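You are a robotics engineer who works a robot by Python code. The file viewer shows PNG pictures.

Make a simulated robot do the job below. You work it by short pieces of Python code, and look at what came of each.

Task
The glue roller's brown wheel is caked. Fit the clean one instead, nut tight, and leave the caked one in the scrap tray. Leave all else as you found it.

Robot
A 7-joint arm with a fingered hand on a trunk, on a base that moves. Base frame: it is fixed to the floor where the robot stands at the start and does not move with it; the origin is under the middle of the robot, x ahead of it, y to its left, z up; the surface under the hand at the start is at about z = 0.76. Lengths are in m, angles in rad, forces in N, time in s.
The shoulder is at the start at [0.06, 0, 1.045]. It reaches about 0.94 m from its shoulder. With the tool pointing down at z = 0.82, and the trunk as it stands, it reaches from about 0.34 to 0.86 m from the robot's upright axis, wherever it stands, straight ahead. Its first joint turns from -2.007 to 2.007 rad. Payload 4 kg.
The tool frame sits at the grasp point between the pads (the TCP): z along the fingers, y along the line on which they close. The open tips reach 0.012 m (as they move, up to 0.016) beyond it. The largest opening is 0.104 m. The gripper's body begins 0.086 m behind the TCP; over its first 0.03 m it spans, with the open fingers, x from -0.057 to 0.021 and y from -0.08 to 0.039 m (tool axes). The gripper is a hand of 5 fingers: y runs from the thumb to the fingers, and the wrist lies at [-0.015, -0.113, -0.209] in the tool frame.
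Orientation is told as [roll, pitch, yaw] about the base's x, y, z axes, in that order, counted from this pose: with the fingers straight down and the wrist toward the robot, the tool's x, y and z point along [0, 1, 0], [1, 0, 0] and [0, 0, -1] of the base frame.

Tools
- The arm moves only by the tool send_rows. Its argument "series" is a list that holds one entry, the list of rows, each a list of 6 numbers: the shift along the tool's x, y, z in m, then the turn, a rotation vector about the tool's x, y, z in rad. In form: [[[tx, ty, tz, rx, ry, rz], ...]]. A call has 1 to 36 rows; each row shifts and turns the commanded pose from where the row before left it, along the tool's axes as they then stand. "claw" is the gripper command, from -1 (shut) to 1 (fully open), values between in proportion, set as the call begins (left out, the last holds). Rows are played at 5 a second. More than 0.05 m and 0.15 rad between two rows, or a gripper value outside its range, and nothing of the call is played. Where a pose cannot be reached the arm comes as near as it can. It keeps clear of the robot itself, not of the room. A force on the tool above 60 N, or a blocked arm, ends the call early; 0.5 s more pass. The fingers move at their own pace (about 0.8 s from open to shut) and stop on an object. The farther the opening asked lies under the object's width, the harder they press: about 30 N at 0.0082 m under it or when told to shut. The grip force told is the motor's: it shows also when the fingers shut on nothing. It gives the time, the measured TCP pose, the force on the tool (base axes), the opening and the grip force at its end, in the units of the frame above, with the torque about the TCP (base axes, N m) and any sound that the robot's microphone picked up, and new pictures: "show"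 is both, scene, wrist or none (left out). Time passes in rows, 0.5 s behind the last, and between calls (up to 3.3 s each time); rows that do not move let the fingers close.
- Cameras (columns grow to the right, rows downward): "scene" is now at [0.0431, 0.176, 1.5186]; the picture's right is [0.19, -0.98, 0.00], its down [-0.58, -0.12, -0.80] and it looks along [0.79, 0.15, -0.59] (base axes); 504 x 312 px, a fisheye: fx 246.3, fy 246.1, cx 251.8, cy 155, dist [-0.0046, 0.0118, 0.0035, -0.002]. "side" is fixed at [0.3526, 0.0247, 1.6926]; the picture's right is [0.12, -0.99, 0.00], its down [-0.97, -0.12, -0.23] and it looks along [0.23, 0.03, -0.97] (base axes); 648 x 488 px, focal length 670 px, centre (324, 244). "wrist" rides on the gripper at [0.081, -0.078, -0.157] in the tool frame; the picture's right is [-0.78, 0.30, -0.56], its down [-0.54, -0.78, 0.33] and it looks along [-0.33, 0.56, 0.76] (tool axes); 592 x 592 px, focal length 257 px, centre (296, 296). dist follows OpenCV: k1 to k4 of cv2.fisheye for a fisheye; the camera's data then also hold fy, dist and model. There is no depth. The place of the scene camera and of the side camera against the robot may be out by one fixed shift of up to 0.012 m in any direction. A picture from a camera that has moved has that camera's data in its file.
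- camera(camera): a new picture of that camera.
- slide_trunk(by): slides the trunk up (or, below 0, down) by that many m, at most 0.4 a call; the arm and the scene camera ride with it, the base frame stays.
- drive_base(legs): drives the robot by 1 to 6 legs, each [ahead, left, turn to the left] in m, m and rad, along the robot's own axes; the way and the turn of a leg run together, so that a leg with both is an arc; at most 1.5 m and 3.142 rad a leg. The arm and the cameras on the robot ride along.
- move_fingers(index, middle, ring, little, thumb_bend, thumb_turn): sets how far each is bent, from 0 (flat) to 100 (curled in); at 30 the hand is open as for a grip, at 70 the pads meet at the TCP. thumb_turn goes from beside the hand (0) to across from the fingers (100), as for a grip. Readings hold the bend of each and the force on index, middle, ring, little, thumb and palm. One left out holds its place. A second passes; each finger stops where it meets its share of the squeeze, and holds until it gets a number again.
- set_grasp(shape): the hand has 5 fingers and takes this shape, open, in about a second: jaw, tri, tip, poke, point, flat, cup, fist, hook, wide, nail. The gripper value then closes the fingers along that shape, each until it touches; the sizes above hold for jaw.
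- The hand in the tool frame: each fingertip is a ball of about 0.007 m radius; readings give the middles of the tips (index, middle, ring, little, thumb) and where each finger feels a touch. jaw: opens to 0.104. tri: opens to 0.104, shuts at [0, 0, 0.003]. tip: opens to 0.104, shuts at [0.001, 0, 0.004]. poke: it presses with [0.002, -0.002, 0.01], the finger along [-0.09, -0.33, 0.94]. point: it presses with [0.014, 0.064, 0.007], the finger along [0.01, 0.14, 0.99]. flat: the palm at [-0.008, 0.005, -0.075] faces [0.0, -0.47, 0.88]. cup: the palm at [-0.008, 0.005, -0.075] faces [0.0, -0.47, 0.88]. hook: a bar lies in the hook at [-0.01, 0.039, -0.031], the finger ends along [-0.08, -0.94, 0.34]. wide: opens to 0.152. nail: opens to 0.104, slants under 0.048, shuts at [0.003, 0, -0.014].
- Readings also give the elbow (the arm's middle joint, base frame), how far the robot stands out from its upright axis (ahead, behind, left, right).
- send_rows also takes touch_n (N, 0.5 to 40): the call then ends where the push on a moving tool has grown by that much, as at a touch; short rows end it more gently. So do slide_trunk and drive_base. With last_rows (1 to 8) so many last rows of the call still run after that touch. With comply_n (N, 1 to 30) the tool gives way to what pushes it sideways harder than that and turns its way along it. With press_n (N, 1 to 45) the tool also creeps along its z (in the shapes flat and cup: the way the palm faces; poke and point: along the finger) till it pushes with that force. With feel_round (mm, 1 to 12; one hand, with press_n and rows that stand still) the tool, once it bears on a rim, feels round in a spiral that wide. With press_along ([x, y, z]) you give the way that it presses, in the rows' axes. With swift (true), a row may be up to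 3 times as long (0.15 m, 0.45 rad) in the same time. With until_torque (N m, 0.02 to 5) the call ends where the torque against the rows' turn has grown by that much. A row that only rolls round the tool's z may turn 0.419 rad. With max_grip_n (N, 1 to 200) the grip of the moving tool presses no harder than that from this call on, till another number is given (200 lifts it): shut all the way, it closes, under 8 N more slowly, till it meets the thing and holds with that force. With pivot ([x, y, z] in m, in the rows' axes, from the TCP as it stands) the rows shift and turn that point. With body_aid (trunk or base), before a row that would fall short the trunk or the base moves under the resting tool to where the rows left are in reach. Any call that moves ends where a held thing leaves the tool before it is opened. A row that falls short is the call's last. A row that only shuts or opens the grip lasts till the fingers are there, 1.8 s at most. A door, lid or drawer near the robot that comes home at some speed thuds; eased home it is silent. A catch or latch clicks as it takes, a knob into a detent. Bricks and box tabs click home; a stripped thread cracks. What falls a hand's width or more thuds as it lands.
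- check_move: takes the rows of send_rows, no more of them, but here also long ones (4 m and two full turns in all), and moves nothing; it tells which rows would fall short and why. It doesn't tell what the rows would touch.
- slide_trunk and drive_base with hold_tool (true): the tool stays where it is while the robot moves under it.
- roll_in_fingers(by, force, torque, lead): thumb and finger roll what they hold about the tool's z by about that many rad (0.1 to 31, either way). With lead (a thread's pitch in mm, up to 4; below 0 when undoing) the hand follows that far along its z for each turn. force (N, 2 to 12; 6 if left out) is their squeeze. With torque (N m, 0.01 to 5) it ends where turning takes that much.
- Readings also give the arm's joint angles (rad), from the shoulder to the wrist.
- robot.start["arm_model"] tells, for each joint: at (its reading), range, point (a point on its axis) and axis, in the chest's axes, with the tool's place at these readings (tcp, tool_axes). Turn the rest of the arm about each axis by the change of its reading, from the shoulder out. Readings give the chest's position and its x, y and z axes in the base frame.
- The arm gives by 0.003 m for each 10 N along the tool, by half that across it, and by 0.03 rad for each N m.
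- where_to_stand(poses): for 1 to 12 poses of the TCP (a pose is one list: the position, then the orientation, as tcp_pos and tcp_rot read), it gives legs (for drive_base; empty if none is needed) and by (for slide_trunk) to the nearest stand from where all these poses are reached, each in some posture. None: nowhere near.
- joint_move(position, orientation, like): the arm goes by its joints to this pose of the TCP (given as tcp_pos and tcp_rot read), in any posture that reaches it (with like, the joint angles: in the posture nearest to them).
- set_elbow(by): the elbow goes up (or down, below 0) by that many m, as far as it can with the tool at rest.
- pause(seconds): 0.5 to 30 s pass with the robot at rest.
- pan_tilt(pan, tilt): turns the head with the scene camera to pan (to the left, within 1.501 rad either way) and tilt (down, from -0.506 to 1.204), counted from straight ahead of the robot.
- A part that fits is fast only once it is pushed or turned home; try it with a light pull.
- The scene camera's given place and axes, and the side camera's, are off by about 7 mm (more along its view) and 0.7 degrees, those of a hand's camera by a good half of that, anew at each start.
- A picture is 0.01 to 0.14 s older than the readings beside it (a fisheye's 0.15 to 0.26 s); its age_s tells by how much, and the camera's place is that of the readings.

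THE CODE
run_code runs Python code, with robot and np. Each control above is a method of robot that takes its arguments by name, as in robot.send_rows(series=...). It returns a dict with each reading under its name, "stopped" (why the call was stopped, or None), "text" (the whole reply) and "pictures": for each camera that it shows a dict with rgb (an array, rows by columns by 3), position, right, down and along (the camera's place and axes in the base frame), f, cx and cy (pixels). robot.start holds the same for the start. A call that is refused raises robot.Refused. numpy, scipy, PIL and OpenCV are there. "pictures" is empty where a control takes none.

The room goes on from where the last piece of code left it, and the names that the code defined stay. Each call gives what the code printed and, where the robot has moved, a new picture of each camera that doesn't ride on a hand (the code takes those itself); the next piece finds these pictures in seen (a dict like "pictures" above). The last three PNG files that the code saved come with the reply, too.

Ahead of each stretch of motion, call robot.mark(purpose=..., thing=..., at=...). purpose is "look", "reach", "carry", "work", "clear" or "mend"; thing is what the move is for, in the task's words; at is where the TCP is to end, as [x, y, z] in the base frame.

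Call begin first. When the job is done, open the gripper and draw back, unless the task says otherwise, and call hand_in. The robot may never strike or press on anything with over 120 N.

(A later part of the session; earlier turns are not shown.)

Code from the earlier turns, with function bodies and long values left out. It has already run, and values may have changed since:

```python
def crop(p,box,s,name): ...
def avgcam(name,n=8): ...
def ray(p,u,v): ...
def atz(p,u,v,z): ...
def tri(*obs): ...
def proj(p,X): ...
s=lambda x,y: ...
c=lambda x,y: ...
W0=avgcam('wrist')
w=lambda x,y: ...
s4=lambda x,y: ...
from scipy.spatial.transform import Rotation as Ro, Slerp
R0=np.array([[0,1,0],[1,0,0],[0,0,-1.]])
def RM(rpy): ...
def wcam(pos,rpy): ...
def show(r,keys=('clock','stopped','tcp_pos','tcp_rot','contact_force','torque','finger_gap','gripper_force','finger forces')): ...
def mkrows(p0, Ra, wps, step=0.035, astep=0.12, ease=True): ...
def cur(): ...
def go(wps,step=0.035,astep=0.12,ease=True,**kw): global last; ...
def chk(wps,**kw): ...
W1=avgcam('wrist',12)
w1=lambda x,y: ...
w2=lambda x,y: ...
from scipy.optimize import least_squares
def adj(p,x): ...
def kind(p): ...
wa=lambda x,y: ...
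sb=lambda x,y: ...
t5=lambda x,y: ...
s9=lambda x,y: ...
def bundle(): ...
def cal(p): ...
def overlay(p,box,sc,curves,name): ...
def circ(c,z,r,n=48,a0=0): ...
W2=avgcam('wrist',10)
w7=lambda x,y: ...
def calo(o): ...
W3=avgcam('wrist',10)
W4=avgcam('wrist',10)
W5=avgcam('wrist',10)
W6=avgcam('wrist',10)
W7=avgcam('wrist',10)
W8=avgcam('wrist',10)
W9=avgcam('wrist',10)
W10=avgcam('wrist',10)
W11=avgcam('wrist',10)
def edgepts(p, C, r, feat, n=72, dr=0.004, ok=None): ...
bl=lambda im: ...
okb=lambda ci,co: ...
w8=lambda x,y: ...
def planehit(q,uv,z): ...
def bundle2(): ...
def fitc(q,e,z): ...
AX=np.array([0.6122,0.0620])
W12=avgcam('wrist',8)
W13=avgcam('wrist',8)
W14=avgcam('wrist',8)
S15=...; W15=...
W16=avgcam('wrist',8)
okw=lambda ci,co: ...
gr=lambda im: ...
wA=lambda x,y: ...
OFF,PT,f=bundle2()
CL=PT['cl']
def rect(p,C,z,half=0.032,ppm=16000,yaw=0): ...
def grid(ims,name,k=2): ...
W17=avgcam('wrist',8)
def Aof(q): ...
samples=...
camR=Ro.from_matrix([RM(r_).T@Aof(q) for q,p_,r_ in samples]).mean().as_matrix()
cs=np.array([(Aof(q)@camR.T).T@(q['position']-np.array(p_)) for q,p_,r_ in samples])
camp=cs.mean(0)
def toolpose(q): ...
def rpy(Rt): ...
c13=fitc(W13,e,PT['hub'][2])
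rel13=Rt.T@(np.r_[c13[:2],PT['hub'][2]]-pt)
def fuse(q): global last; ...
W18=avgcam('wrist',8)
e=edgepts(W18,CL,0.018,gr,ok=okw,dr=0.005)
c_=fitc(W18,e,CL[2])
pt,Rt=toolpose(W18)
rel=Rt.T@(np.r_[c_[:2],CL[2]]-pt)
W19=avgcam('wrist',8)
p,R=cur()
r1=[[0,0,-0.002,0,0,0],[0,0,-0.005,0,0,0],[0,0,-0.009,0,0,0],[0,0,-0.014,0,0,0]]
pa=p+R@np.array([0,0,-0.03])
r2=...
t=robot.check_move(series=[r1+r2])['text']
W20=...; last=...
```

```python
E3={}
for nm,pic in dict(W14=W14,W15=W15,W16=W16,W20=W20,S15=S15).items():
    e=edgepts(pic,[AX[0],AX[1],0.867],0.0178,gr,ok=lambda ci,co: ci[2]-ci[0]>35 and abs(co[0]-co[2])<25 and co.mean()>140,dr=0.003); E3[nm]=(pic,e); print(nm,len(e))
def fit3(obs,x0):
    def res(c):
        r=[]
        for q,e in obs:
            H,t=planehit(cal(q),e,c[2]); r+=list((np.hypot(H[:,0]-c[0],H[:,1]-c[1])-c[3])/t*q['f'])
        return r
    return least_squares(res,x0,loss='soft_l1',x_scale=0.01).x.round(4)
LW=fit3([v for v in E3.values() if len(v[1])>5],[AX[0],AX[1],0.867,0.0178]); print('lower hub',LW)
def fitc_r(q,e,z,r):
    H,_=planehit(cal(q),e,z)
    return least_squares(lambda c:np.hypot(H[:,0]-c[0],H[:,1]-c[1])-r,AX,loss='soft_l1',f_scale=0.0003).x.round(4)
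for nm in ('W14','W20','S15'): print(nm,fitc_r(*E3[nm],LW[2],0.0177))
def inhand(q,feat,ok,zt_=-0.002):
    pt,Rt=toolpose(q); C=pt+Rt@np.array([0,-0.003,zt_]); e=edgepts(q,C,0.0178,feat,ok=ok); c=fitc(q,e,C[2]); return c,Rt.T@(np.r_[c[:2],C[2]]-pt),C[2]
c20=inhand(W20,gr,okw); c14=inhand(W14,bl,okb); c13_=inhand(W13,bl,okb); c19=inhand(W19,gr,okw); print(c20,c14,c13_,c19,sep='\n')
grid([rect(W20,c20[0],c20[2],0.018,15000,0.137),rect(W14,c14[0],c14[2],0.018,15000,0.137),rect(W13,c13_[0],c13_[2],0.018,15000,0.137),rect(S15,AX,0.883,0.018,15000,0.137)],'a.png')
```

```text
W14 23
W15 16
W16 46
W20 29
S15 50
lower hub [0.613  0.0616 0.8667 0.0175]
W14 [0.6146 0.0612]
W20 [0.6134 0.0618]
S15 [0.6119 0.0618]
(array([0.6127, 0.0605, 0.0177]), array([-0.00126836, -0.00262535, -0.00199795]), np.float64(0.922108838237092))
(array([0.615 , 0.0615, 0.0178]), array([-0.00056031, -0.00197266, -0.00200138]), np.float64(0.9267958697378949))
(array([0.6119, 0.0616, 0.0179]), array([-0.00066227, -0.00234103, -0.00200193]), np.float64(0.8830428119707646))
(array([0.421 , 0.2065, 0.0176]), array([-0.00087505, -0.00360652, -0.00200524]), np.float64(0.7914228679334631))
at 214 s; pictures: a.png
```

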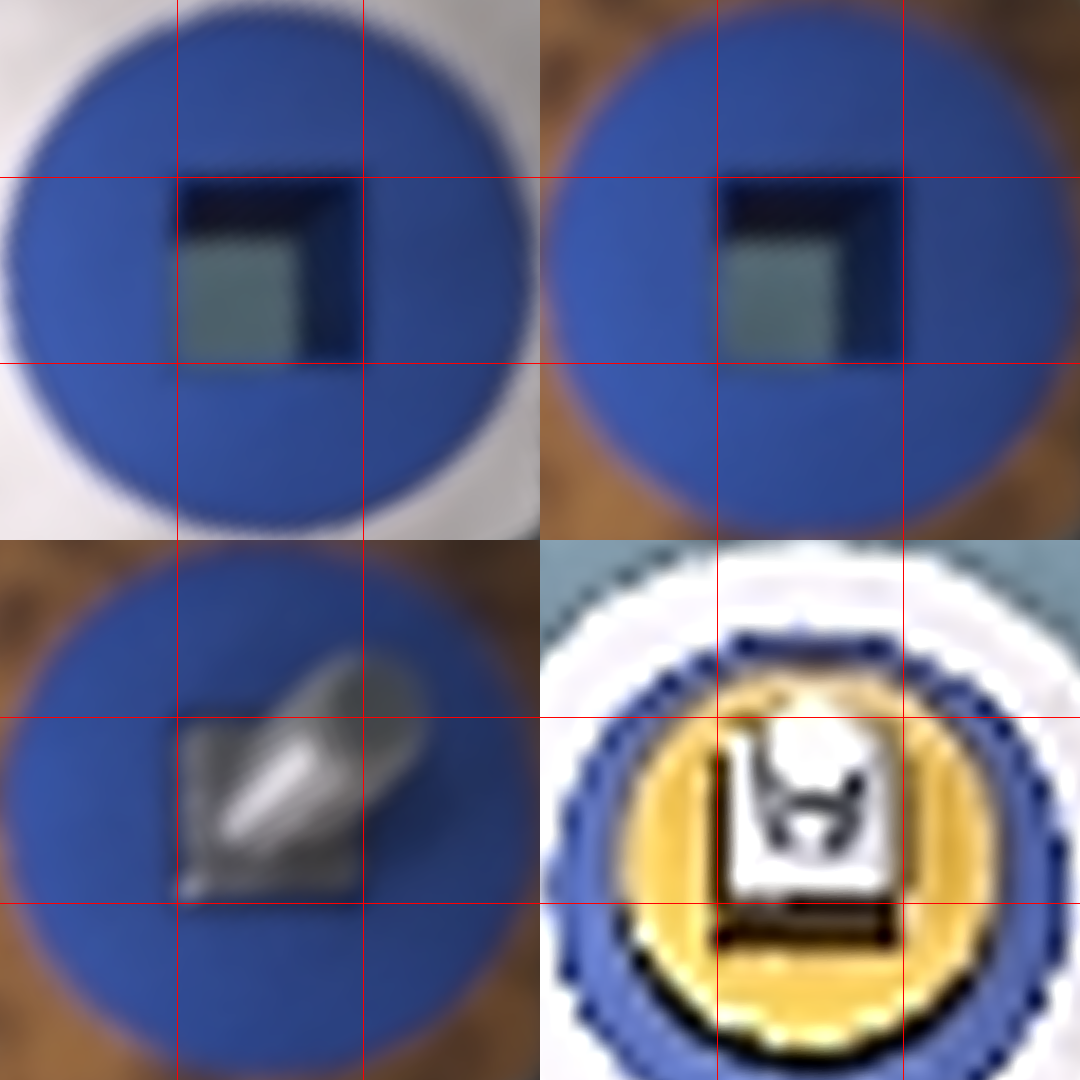

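```python
p,R=cur()
robot.mark(purpose="carry",thing="clean wheel",at=[0.616,0.063,0.8955])
go([((p[0]+0.0009,p[1]+0.0014,0.912),(0,0,0.145)),((p[0]+0.0009,p[1]+0.0014,0.8955),(0,0,0.145))],step=0.006,touch_n=4)
W21=avgcam('wrist',12); fuse(W21)
c21=inhand(W21,gr,okw); print(c21)
e=edgepts(W21,[AX[0],AX[1],0.867],0.0178,gr,ok=lambda ci,co: ci[2]-ci[0]>35 and abs(co[0]-co[2])<25 and co.mean()>140,dr=0.003); print(len(e))
crop(W21,(225,260,375,410),7,'a.png'); grid([rect(W21,c21[0],c21[2],0.018,25000,0.137)],'b.png',1)
```

```text
{'clock': 215.4, 'stopped': None, 'tcp_pos': [0.6153, 0.0629, 0.8968], 'tcp_rot': [-0.003, -0.001, 0.141], 'contact_force': [0.5, -0.3, -0.6], 'torque': [0.01, 0.03, -0.02], 'finger_gap': 0.0467, 'gripper_force': 11.8, 'finger forces': [7.1, 5.7, 0.0, 0.1, 12.2, 0.1]}
fused [0.6155 0.0624 0.8966] [-0.003  -0.0012  0.1413]
(array([0.6134, 0.0603, 0.0177]), array([-0.00127404, -0.00250551, -0.00199546]), np.float64(0.8983377582386682))
2
at 215 s; pictures: scene, side, a.png, b.png
```

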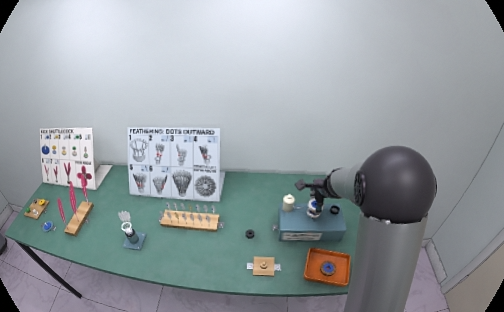

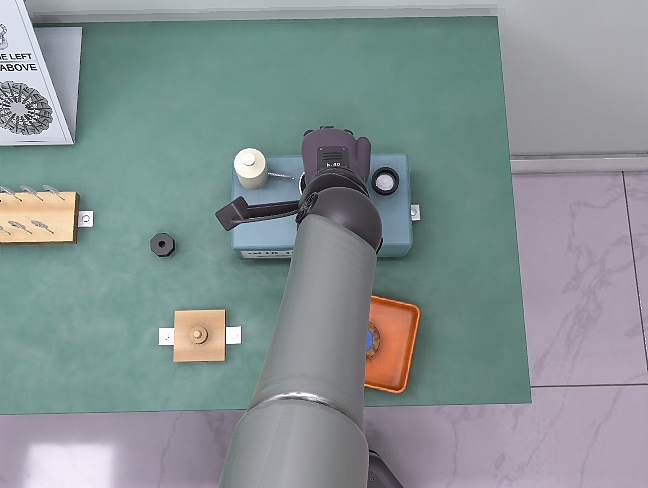

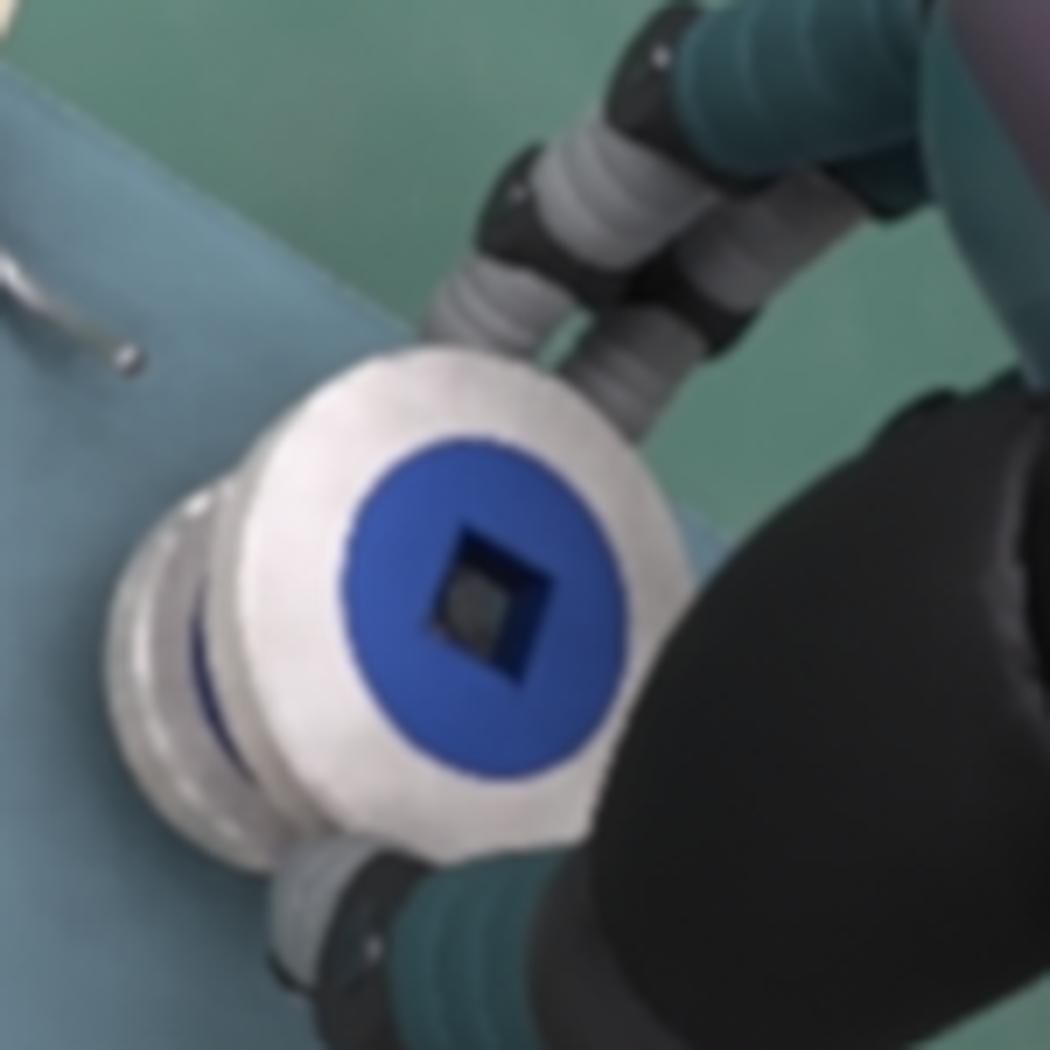

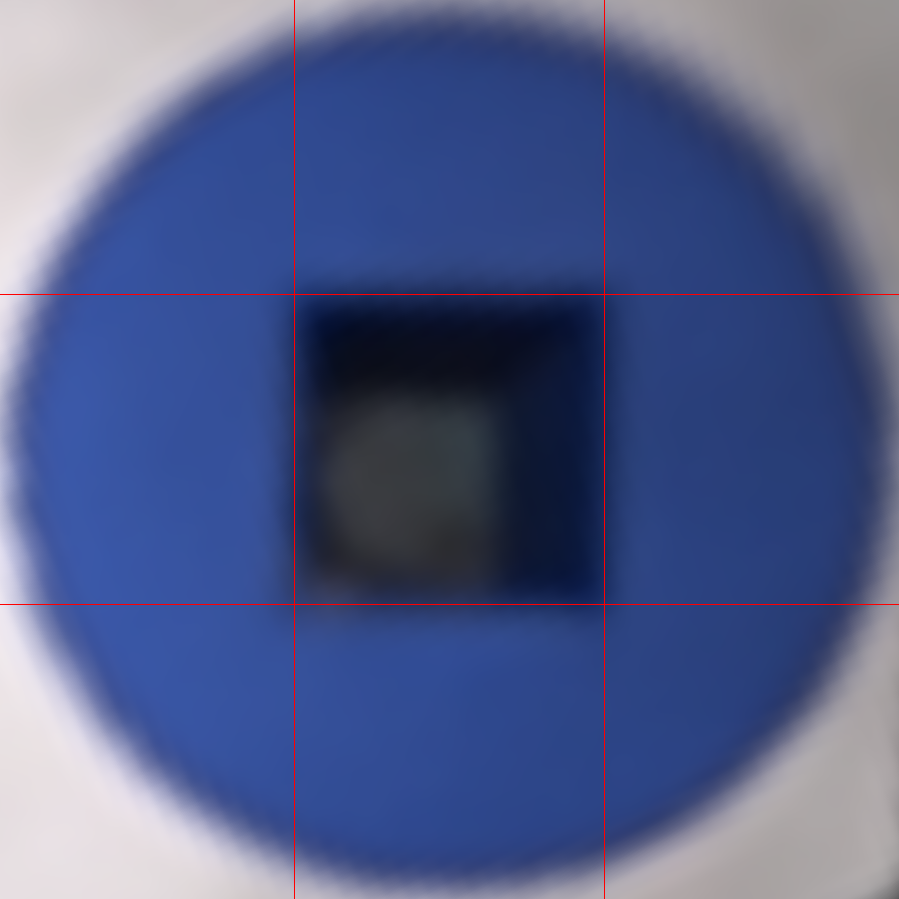

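```python
robot.mark(purpose="carry",thing="clean wheel",at=[0.6154,0.063,0.882])
rows=[[0.0006,0,0.0015,0,0,0]]+[[0,0,0.0015,0,0,0]]*11
last=robot.send_rows(series=[rows],touch_n=4); show(last); print(last['fingertips'])
W22=avgcam('wrist',12); fuse(W22)
c22=inhand(W22,gr,okw); print(c22)
crop(W22,(225,260,375,410),7,'a.png'); grid([rect(W22,c22[0],c22[2],0.018,25000,0.137)],'b.png',1)
```

```text
{'clock': 218.6, 'stopped': "stopped in row 12: the force on the tool changed by as much as was asked; the commanded pose now lies on the row's line, as far along as the tool got", 'tcp_pos': [0.6154, 0.0636, 0.8819], 'tcp_rot': [-0.003, -0.001, 0.141], 'contact_force': [-0.2, 0.0, 1.5], 'torque': [0.01, 0.0, 0.0], 'finger_gap': 0.0464, 'gripper_force': 12.1, 'finger forces': [6.8, 6.0, 0.0, 0.1, 11.9, 0.0]}
[[0.0088, 0.027, 0.0037], [-0.0082, 0.0298, 0.0032], [-0.0252, -0.0049, -0.0649], [-0.0367, -0.006, -0.0696], [-0.0009, -0.036, 0.0024]]
fused [0.6151 0.0637 0.8815] [-0.0034  0.      0.1413]
(array([0.6122, 0.0619, 0.0176]), array([-0.00157485, -0.00278662, -0.00199442]), np.float64(0.88301032023316))
at 219 s; pictures: scene, side, a.png, b.png
```

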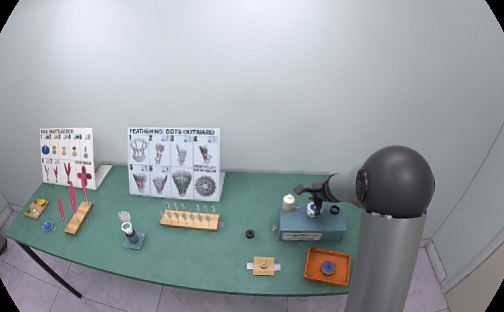

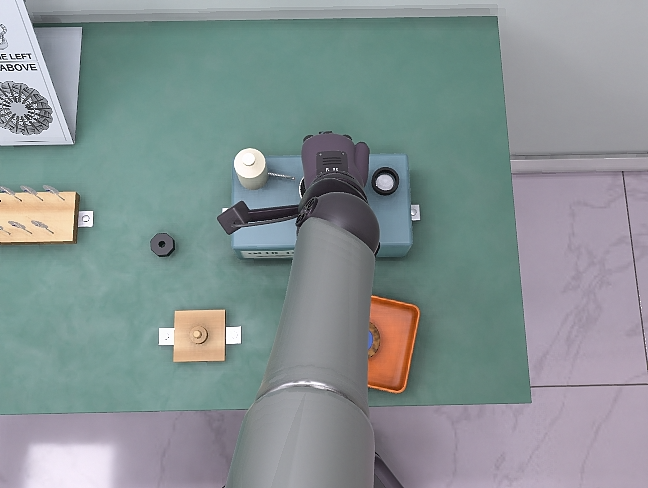

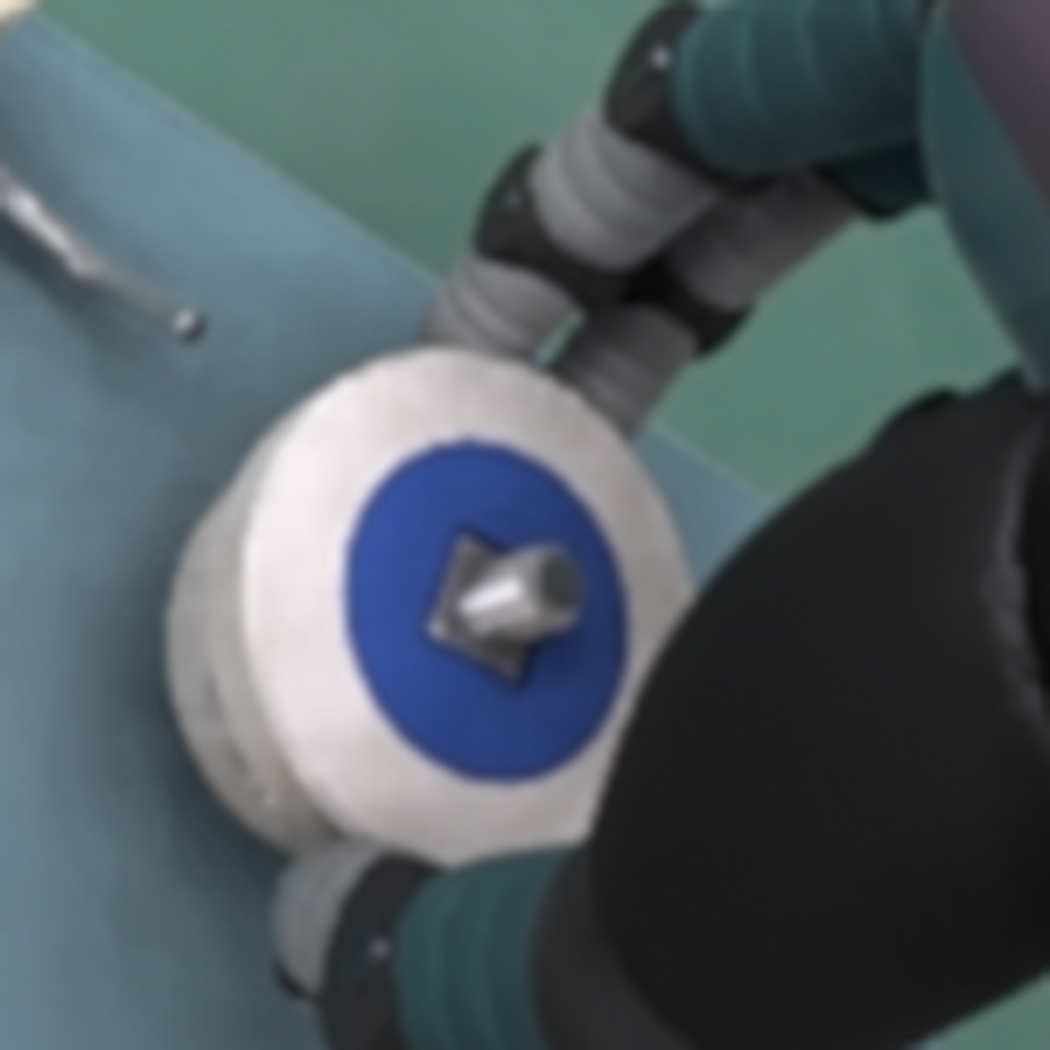

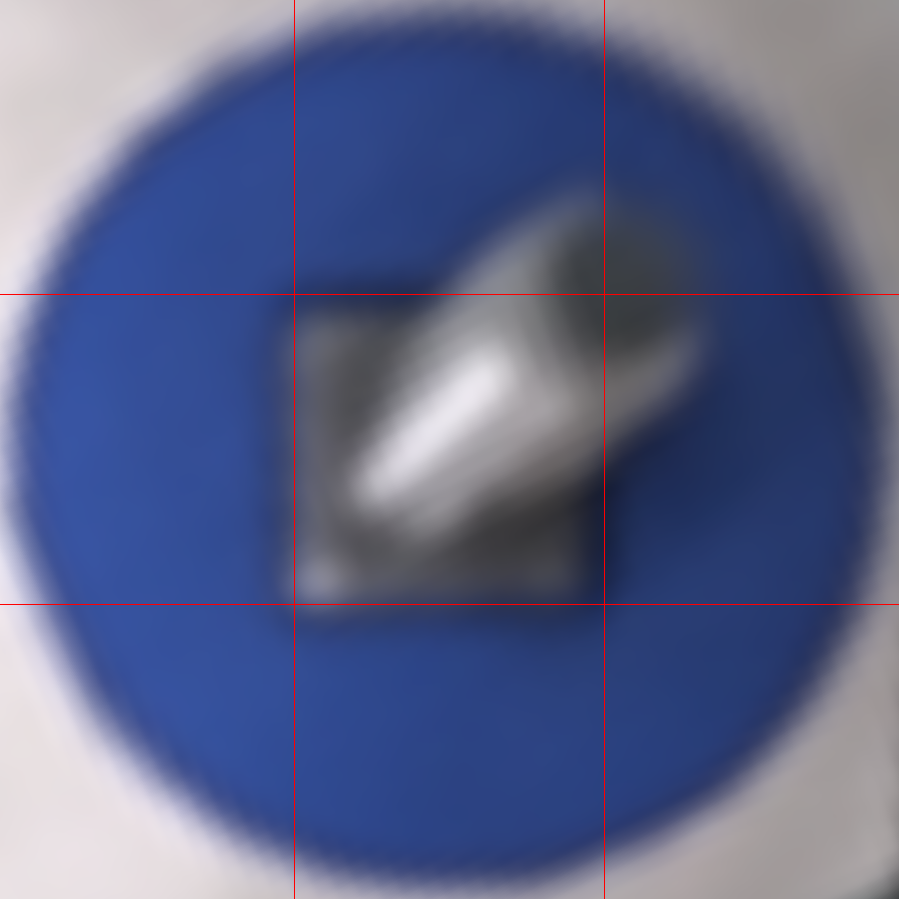

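```python
robot.mark(purpose="clear",thing="clean wheel",at=[0.615,0.0635,0.915])
last=robot.send_rows(series=[[[0,0,0,0,0,0]]*2+[[0,0,-0.004,0,0,0],[0,0,-0.012,0,0,0],[0,0,-0.018,0,0,0]]],claw=0.4); show(last)
robot.mark(purpose="reach",thing="nut of the glue roller",at=[0.541,0.275,0.779])
go([((0.603,0.08,0.94),(0,0,0.145)),((0.567,0.165,0.946),(0,0,0.148)),((0.543,0.262,0.885),(0,0,0.148)),((0.541,0.275,0.815),(0,0,0.148))],step=0.03)
last=robot.set_grasp(shape='tip'); show(last)
W23=avgcam('wrist',12); S23=avgcam('side',10); fuse(W23)
crop(W23,(200,280,340,420),7,'a.png'); crop(S23,(291,160,351,220),18,'b.png'); crop(S15,(140,222,185,267),20,'c.png')
```

```text
{'clock': 220.7, 'stopped': None, 'tcp_pos': [0.6155, 0.0654, 0.9151], 'tcp_rot': [-0.003, -0.003, 0.141], 'contact_force': [0.1, 0.7, -0.7], 'torque': [0.01, 0.0, -0.01], 'finger_gap': 0.0725, 'gripper_force': 0.1, 'finger forces': [0.0, 0.1, 0.1, 0.0, 0.1, 0.0]}
{'clock': 224.0, 'stopped': None, 'tcp_pos': [0.5395, 0.2751, 0.8145], 'tcp_rot': [0.007, 0.0, 0.15], 'contact_force': [-0.5, -0.4, 0.2], 'torque': [0.01, 0.02, 0.0], 'finger_gap': 0.0725, 'gripper_force': 0.1, 'finger forces': [0.0, 0.0, 0.1, 0.0, 0.1, 0.1]}
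{'clock': 224.9, 'stopped': None, 'tcp_pos': [0.5393, 0.2749, 0.8146], 'tcp_rot': [0.007, 0.0, 0.15], 'contact_force': [0.9, 0.3, -0.3], 'torque': [-0.02, 0.0, -0.01], 'finger_gap': 0.0976, 'gripper_force': 0.0, 'finger forces': [0.0, 0.1, 0.0, 0.1, 0.1, 0.1]}
fused [0.5398 0.2746 0.8143] [0.0057 0.0012 0.1502]
at 228 s; pictures: scene, side, a.png, b.png, c.png
```

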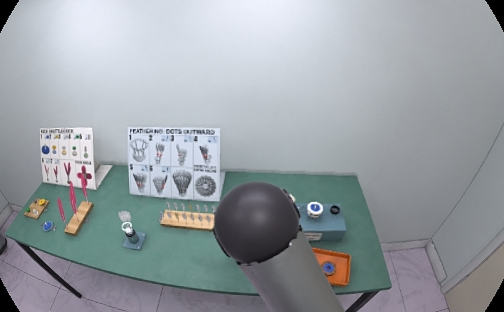

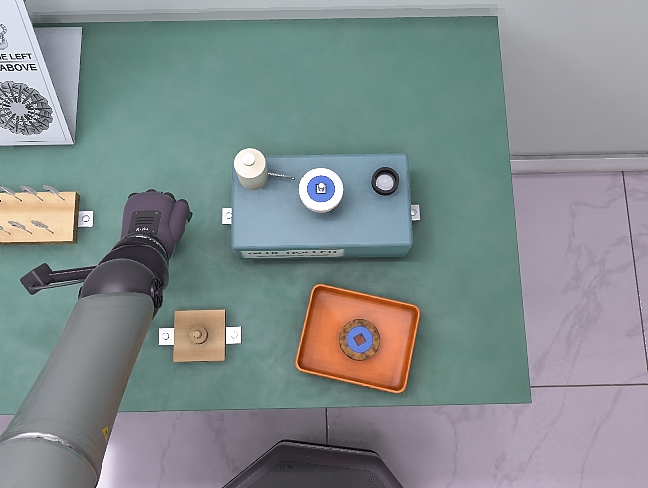

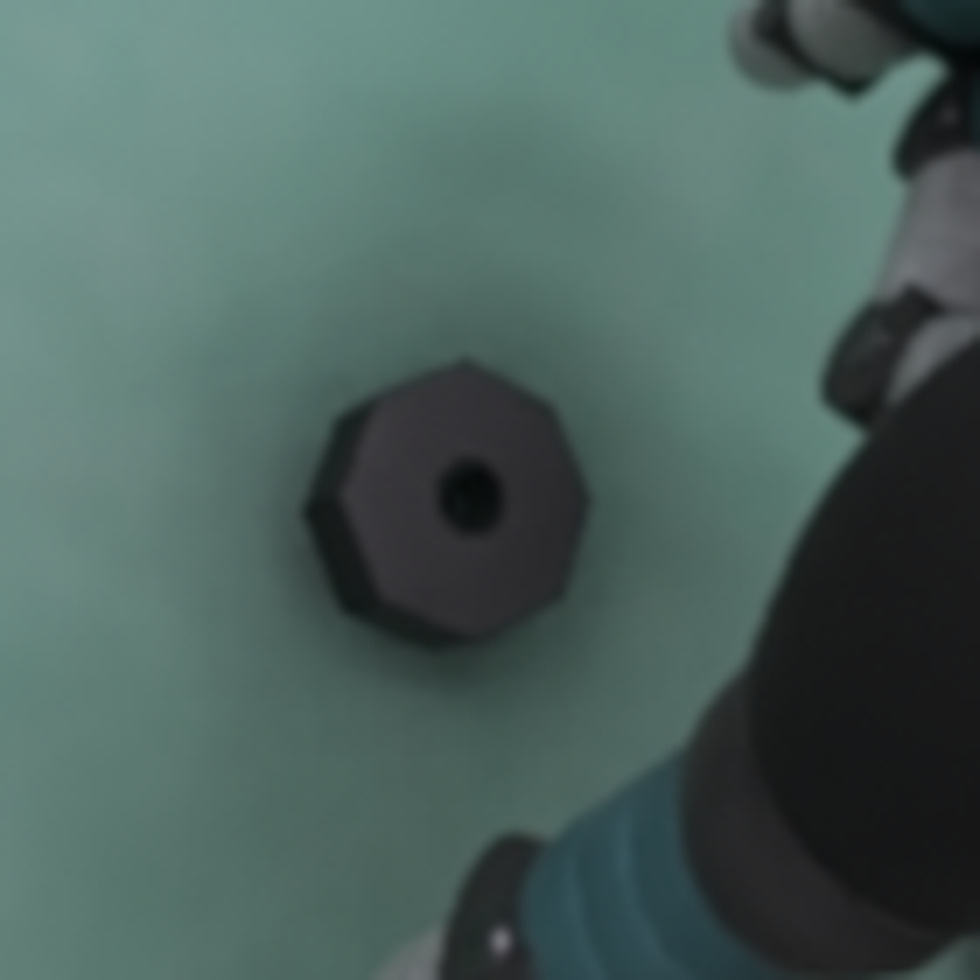

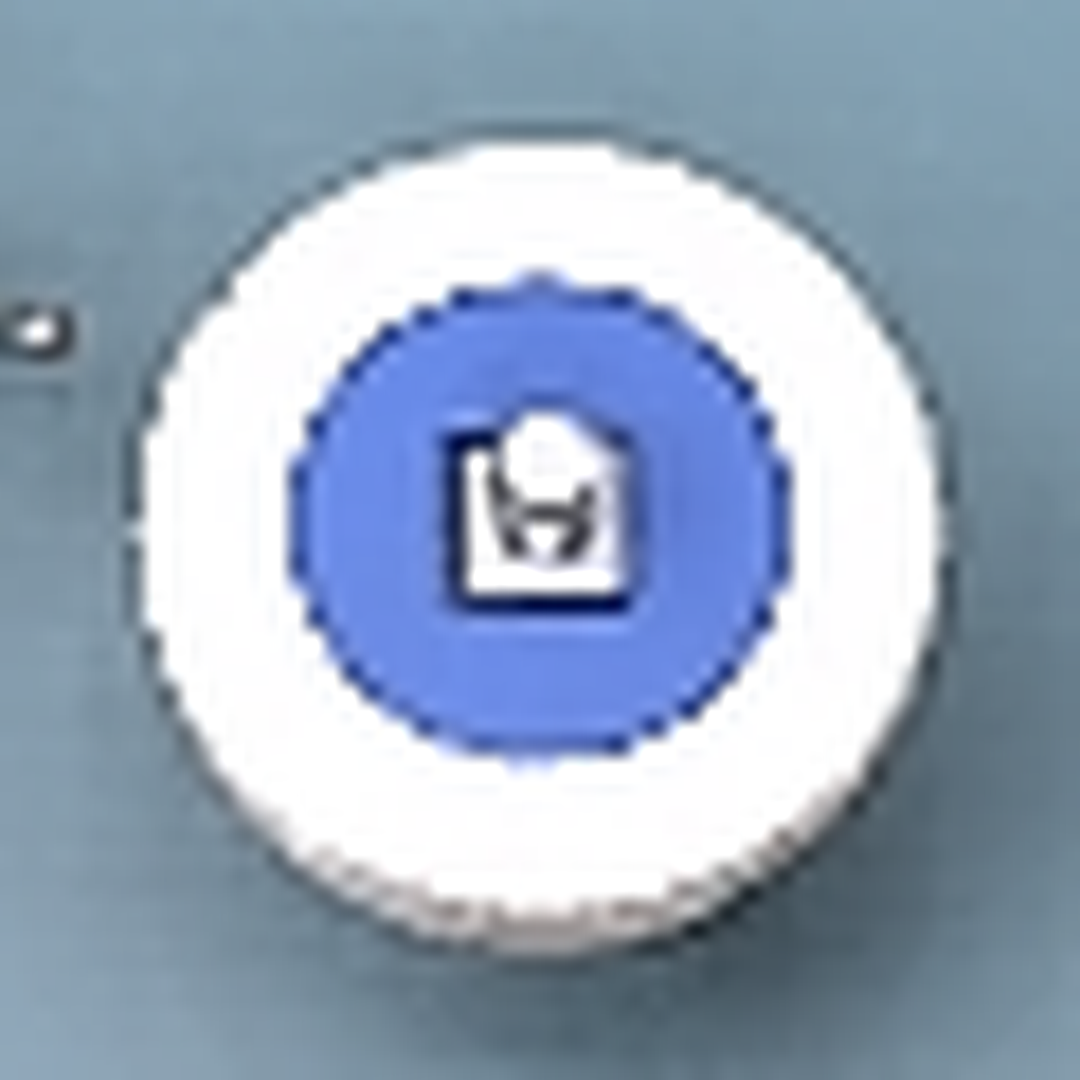

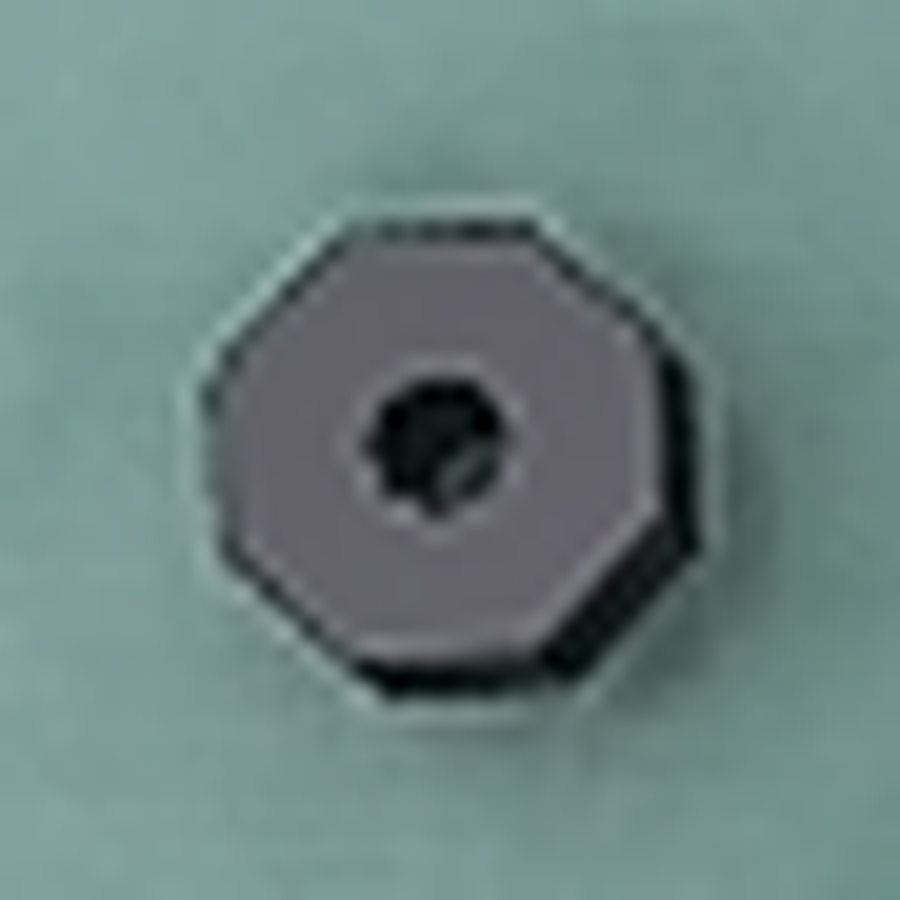

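```python
o1=(W23,200+470/7-.5,280+496/7-.5); o2=(S15,140+436/20-.5,222+442/20-.5); o3=(W10,200+547/7-.5,280+479/7-.5); o4=(W15,452/2-.5,143/2-.5); o5=(W9,230+501/8-.5,280+509/8-.5)
NP,err=tri(*[calo(o) for o in (o1,o2,o3,o4,o5)]); print(NP,err)
for o in (o1,o2,o3,o5): print(atz(*calo(o),NP[2]).round(4))
pt,Rt=toolpose(W9); print('in hand before',Rt.T@(atz(*calo(o5),NP[2])-pt))
tgt=np.r_[NP[:2]+0.0012*np.array([np.cos(0.148),np.sin(0.148)]),0.7788]; print(tgt)
go([(tgt,(0,0,0.148))],claw=-0.15,step=0.009)
W24=avgcam('wrist',12); fuse(W24); print(last['fingertips'])
crop(W24,(230,280,350,400),8,'a.png')
```

```text
[0.5388 0.2765 0.779 ] [0.001, 0.0005, 0.0009, 0.0004, 0.0011]
[0.5384 0.2775 0.779 ]
[0.5393 0.2766 0.779 ]
[0.5397 0.2761 0.779 ]
[0.5382 0.2755 0.779 ]
in hand before [ 0.00092244 -0.00133787 -0.00098822]
[0.53998688 0.27667695 0.7788    ]
{'clock': 231.2, 'stopped': None, 'tcp_pos': [0.5408, 0.2746, 0.7791], 'tcp_rot': [-0.005, 0.003, 0.149], 'contact_force': [-0.4, 0.0, 0.2], 'torque': [0.02, -0.02, 0.0], 'finger_gap': 0.0445, 'gripper_force': 0.0, 'finger forces': [0.0, 0.0, 0.0, 0.0, 0.1, 0.0]}
fused [0.5405 0.2741 0.7785] [-0.0058  0.0024  0.1496]
[[0.0, 0.0288, 0.0041], [-0.0094, -0.0032, -0.0469], [-0.0247, -0.0074, -0.0548], [-0.0379, -0.0082, -0.0606], [0.0002, -0.03, 0.0034]]
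at 231 s; pictures: scene, side, a.png
```

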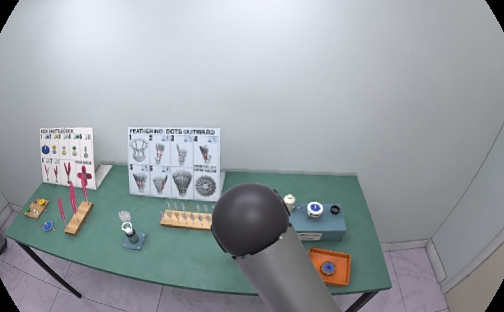

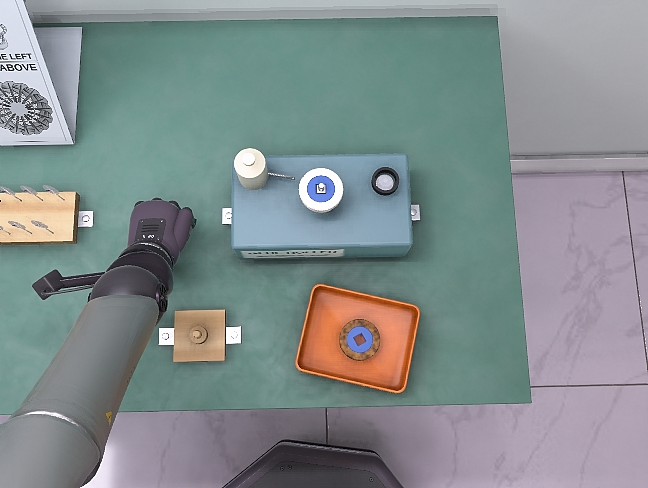

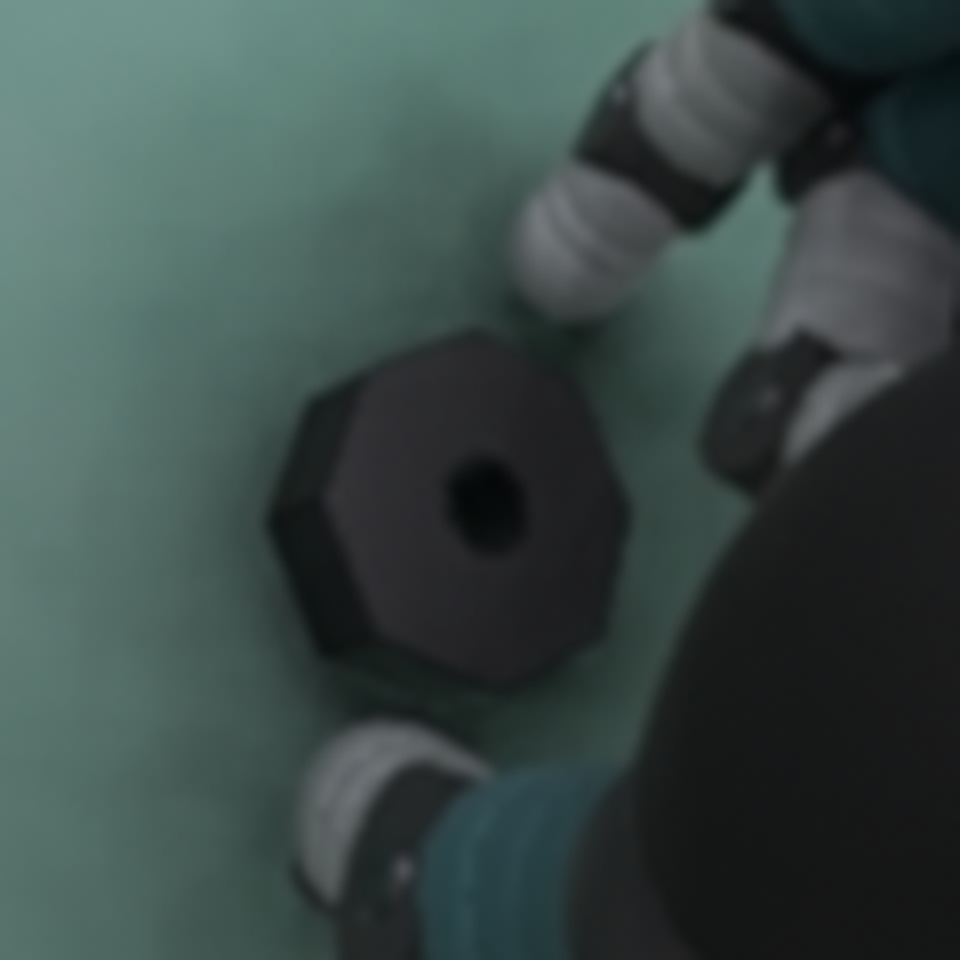

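```python
last=robot.send_rows(series=[[[0.0018,0,0,0,0,0]]]); show(last)
last=robot.send_rows(series=[[[0,0,0,0,0,0]]*2],claw=-1,max_grip_n=12); show(last); print(last['fingertips'],last.get('touch'))
W25=avgcam('wrist',12); fuse(W25)
crop(W25,(230,280,350,400),8,'a.png')
```

```text
{'clock': 231.8, 'stopped': None, 'tcp_pos': [0.5403, 0.2756, 0.7794], 'tcp_rot': [-0.005, 0.003, 0.151], 'contact_force': [0.1, 0.2, 0.5], 'torque': [-0.02, 0.0, 0.0], 'finger_gap': 0.0445, 'gripper_force': 0.1, 'finger forces': [0.0, 0.1, 0.0, 0.0, 0.0, 0.0]}
{'clock': 233.6, 'stopped': None, 'tcp_pos': [0.5404, 0.2754, 0.7794], 'tcp_rot': [-0.005, 0.003, 0.149], 'contact_force': [0.6, 0.5, -0.1], 'torque': [-0.02, 0.01, -0.02], 'finger_gap': 0.0282, 'gripper_force': 12.0, 'finger forces': [11.0, 0.0, 0.0, 0.1, 11.0, 0.1]}
[[0.0004, 0.0186, 0.0038], [-0.0086, -0.003, -0.0556], [-0.0252, -0.0063, -0.0632], [-0.0358, -0.0078, -0.0677], [-0.0002, -0.0234, 0.0027]] [[-0.0002, 0.0152, 0.0039], None, None, None, [-0.0001, -0.0178, 0.0032]]
fused [0.5408 0.2751 0.7791] [-0.0063  0.0019  0.1488]
at 234 s; pictures: scene, side, a.png
```

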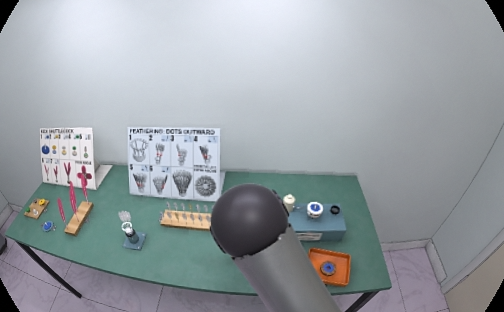

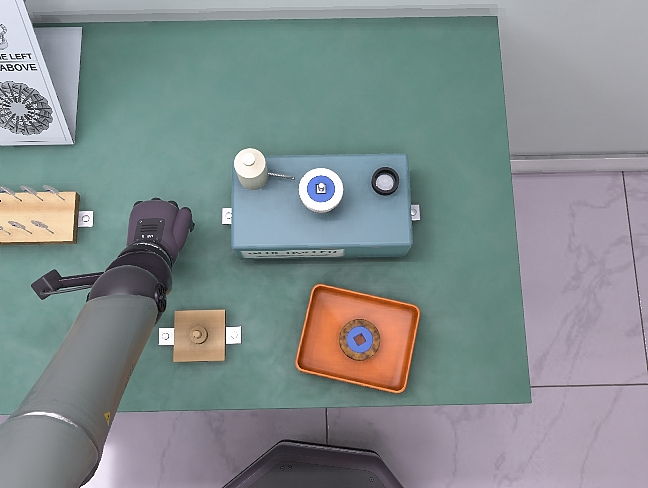

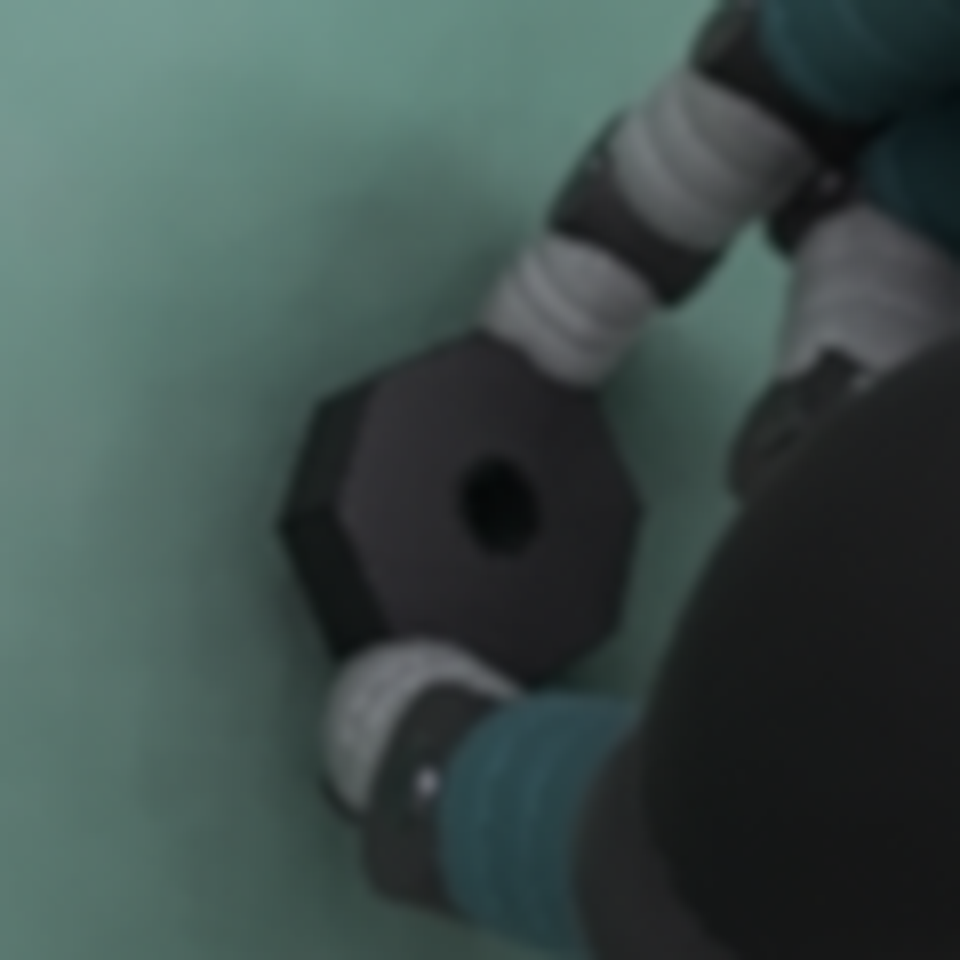

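```python
YW=0.95
tg=np.r_[AX+0.0018*np.array([np.cos(YW),np.sin(YW)]),0.925]
robot.mark(purpose="carry",thing="nut of the glue roller",at=[float(x) for x in tg])
p,R=cur()
r1=[[0,0,-0.003,0,0,0],[0,0,-0.008,0,0,0],[0,0,-0.016,0,0,0]]
pa=p+R@np.array([0,0,-0.027])
r2=mkrows(pa,R,[((0.543,0.258,0.89),(0,0,0.35)),((0.57,0.16,0.955),(0,0,0.65)),((0.606,0.078,0.948),(0,0,0.9)),(tg,(0,0,YW))],step=0.028)
t=robot.check_move(series=[r1+r2])['text']; print(t)
if t.startswith('every row'):
    last=robot.send_rows(series=[r1+r2]); show(last); print(last['fingertips'],last.get('touch'),last['joint angles'])
    W26=avgcam('wrist',12); fuse(W26)
    e=edgepts(W26,[AX[0],AX[1],0.884],0.0178,gr,ok=okw,dr=0.003); print(len(e),fitc_r(W26,e,0.8838,0.0176))
    crop(W26,(230,280,350,400),8,'a.png')
```

```text
every row is in reach
fingertips at the last pose, as now bent (base frame): [[0.623, 0.08, 0.921], [0.616, 0.057, 0.979], [0.628, 0.044, 0.987], [0.636, 0.036, 0.992], [0.598, 0.046, 0.921]]
{'clock': 237.7, 'stopped': None, 'tcp_pos': [0.6125, 0.065, 0.9246], 'tcp_rot': [0.0, -0.004, 0.947], 'contact_force': [-0.8, 0.0, -0.2], 'torque': [-0.04, 0.0, 0.02], 'finger_gap': 0.0274, 'gripper_force': 11.6, 'finger forces': [11.4, 0.0, 0.0, 0.1, 11.5, 0.0]}
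[[0.0004, 0.0186, 0.0038], [-0.008, -0.0026, -0.058], [-0.0245, -0.0036, -0.0665], [-0.037, -0.0049, -0.0706], [-0.0002, -0.0234, 0.0027]] [[-0.0002, 0.0156, 0.0043], None, None, None, [-0.0003, -0.0187, 0.0029]] [0.339, 0.654, 0.377, 1.536, 0.515, 0.688, -1.377]
fused [0.6125 0.0653 0.9238] [-0.001 -0.005  0.947]
34 [0.6126 0.0629]
at 238 s; pictures: scene, side, a.png
```

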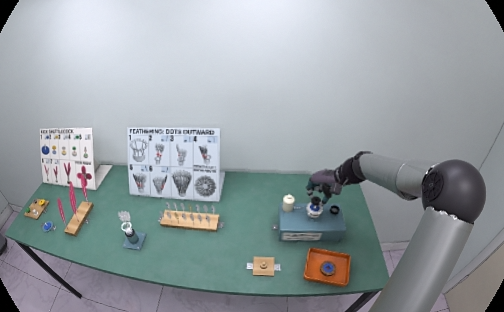

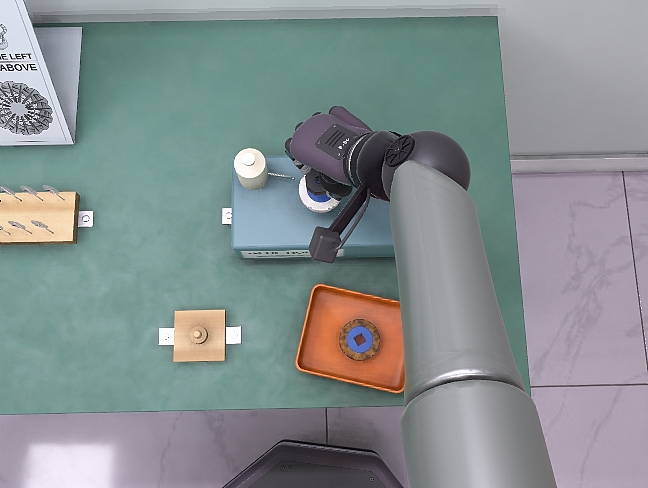

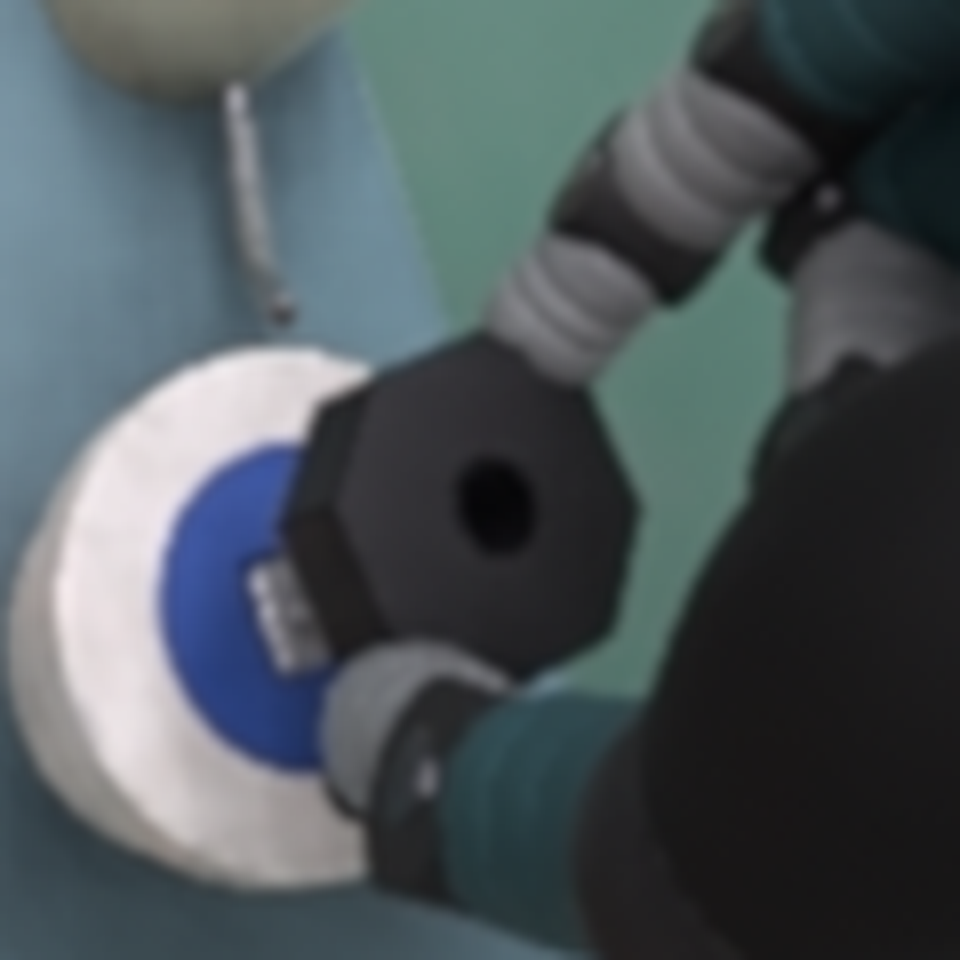

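```python
def holec(q,u0,v0):
    g=q['rgb'].astype(float).mean(2); ys,xs=np.mgrid[int(v0)-9:int(v0)+10,int(u0)-8:int(u0)+9]
    v=g[ys,xs]; ring=np.median(v[(np.hypot(xs-u0,ys-v0)>7.5)]); lo=np.percentile(v,8)
    wgt=np.clip((ring-v)/(ring-lo),0,1); wgt[wgt<0.35]=0; wgt[np.hypot((xs-u0)/7,(ys-v0)/8)>1]=0
    return (wgt*xs).sum()/wgt.sum(),(wgt*ys).sum()/wgt.sum()
def nutrel(q,u0,v0,feat,ok,rad,ztool=None):
    u,v=holec(q,u0,v0); e=edgepts(q,[AX[0],AX[1],0.884],0.0178,feat,ok=ok,dr=0.003); a=fitc_r(q,e,0.8838,rad); pt,Rt=toolpose(q)
    out=[]
    for zt_ in (0.001,0.002,0.003):
        X=atz(cal(q),u,v,pt[2]+zt_); out.append(((Rt.T@np.r_[X[:2]-a,0])[:2]*1000).round(1))
    print(round(u,2),round(v,2),len(e),a,pt.round(4),out, (Rt.T@(atz(cal(q),u,v,pt[2]+0.002)-pt)*1000).round(1))
nutrel(W6,292.9,342.9,bl,okb,0.018); nutrel(W7,292.4,342.7,bl,okb,0.018); nutrel(W26,291.6,342.7,gr,okw,0.0176)
S26=avgcam('side',10)
p,R=cur()
overlay(S26,(291,155,351,215),18,[(circ(AX,p[2]+0.002,0.0162,8,YW+np.pi/8),'red'),(circ(AX,p[2]+0.002-0.012,0.0162,8,YW+np.pi/8),'orange'),(circ(AX,0.8838,0.028),'cyan')],'a.png')
```

```text
292.76 342.92 25 [0.6121 0.0618] [0.6132 0.0621 0.9134] [array([-0.4, -1.6]), array([ 0.1, -2.1]), array([ 0.6, -2.6])] [ 1.  -1.4 -2. ]
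292.3 342.57 47 [0.6117 0.0632] [0.6124 0.063  0.9356] [array([ 0.7, -1.6]), array([ 1.2, -2. ]), array([ 1.7, -2.5])] [ 1.4 -1.4 -2. ]
291.71 342.82 34 [0.6126 0.0629] [0.6124 0.0657 0.923 ] [array([3.1, 0.8]), array([3.6, 0.3]), array([ 4.1, -0.2])] [ 1.8 -1.8 -2. ]
at 238 s; pictures: a.png
```

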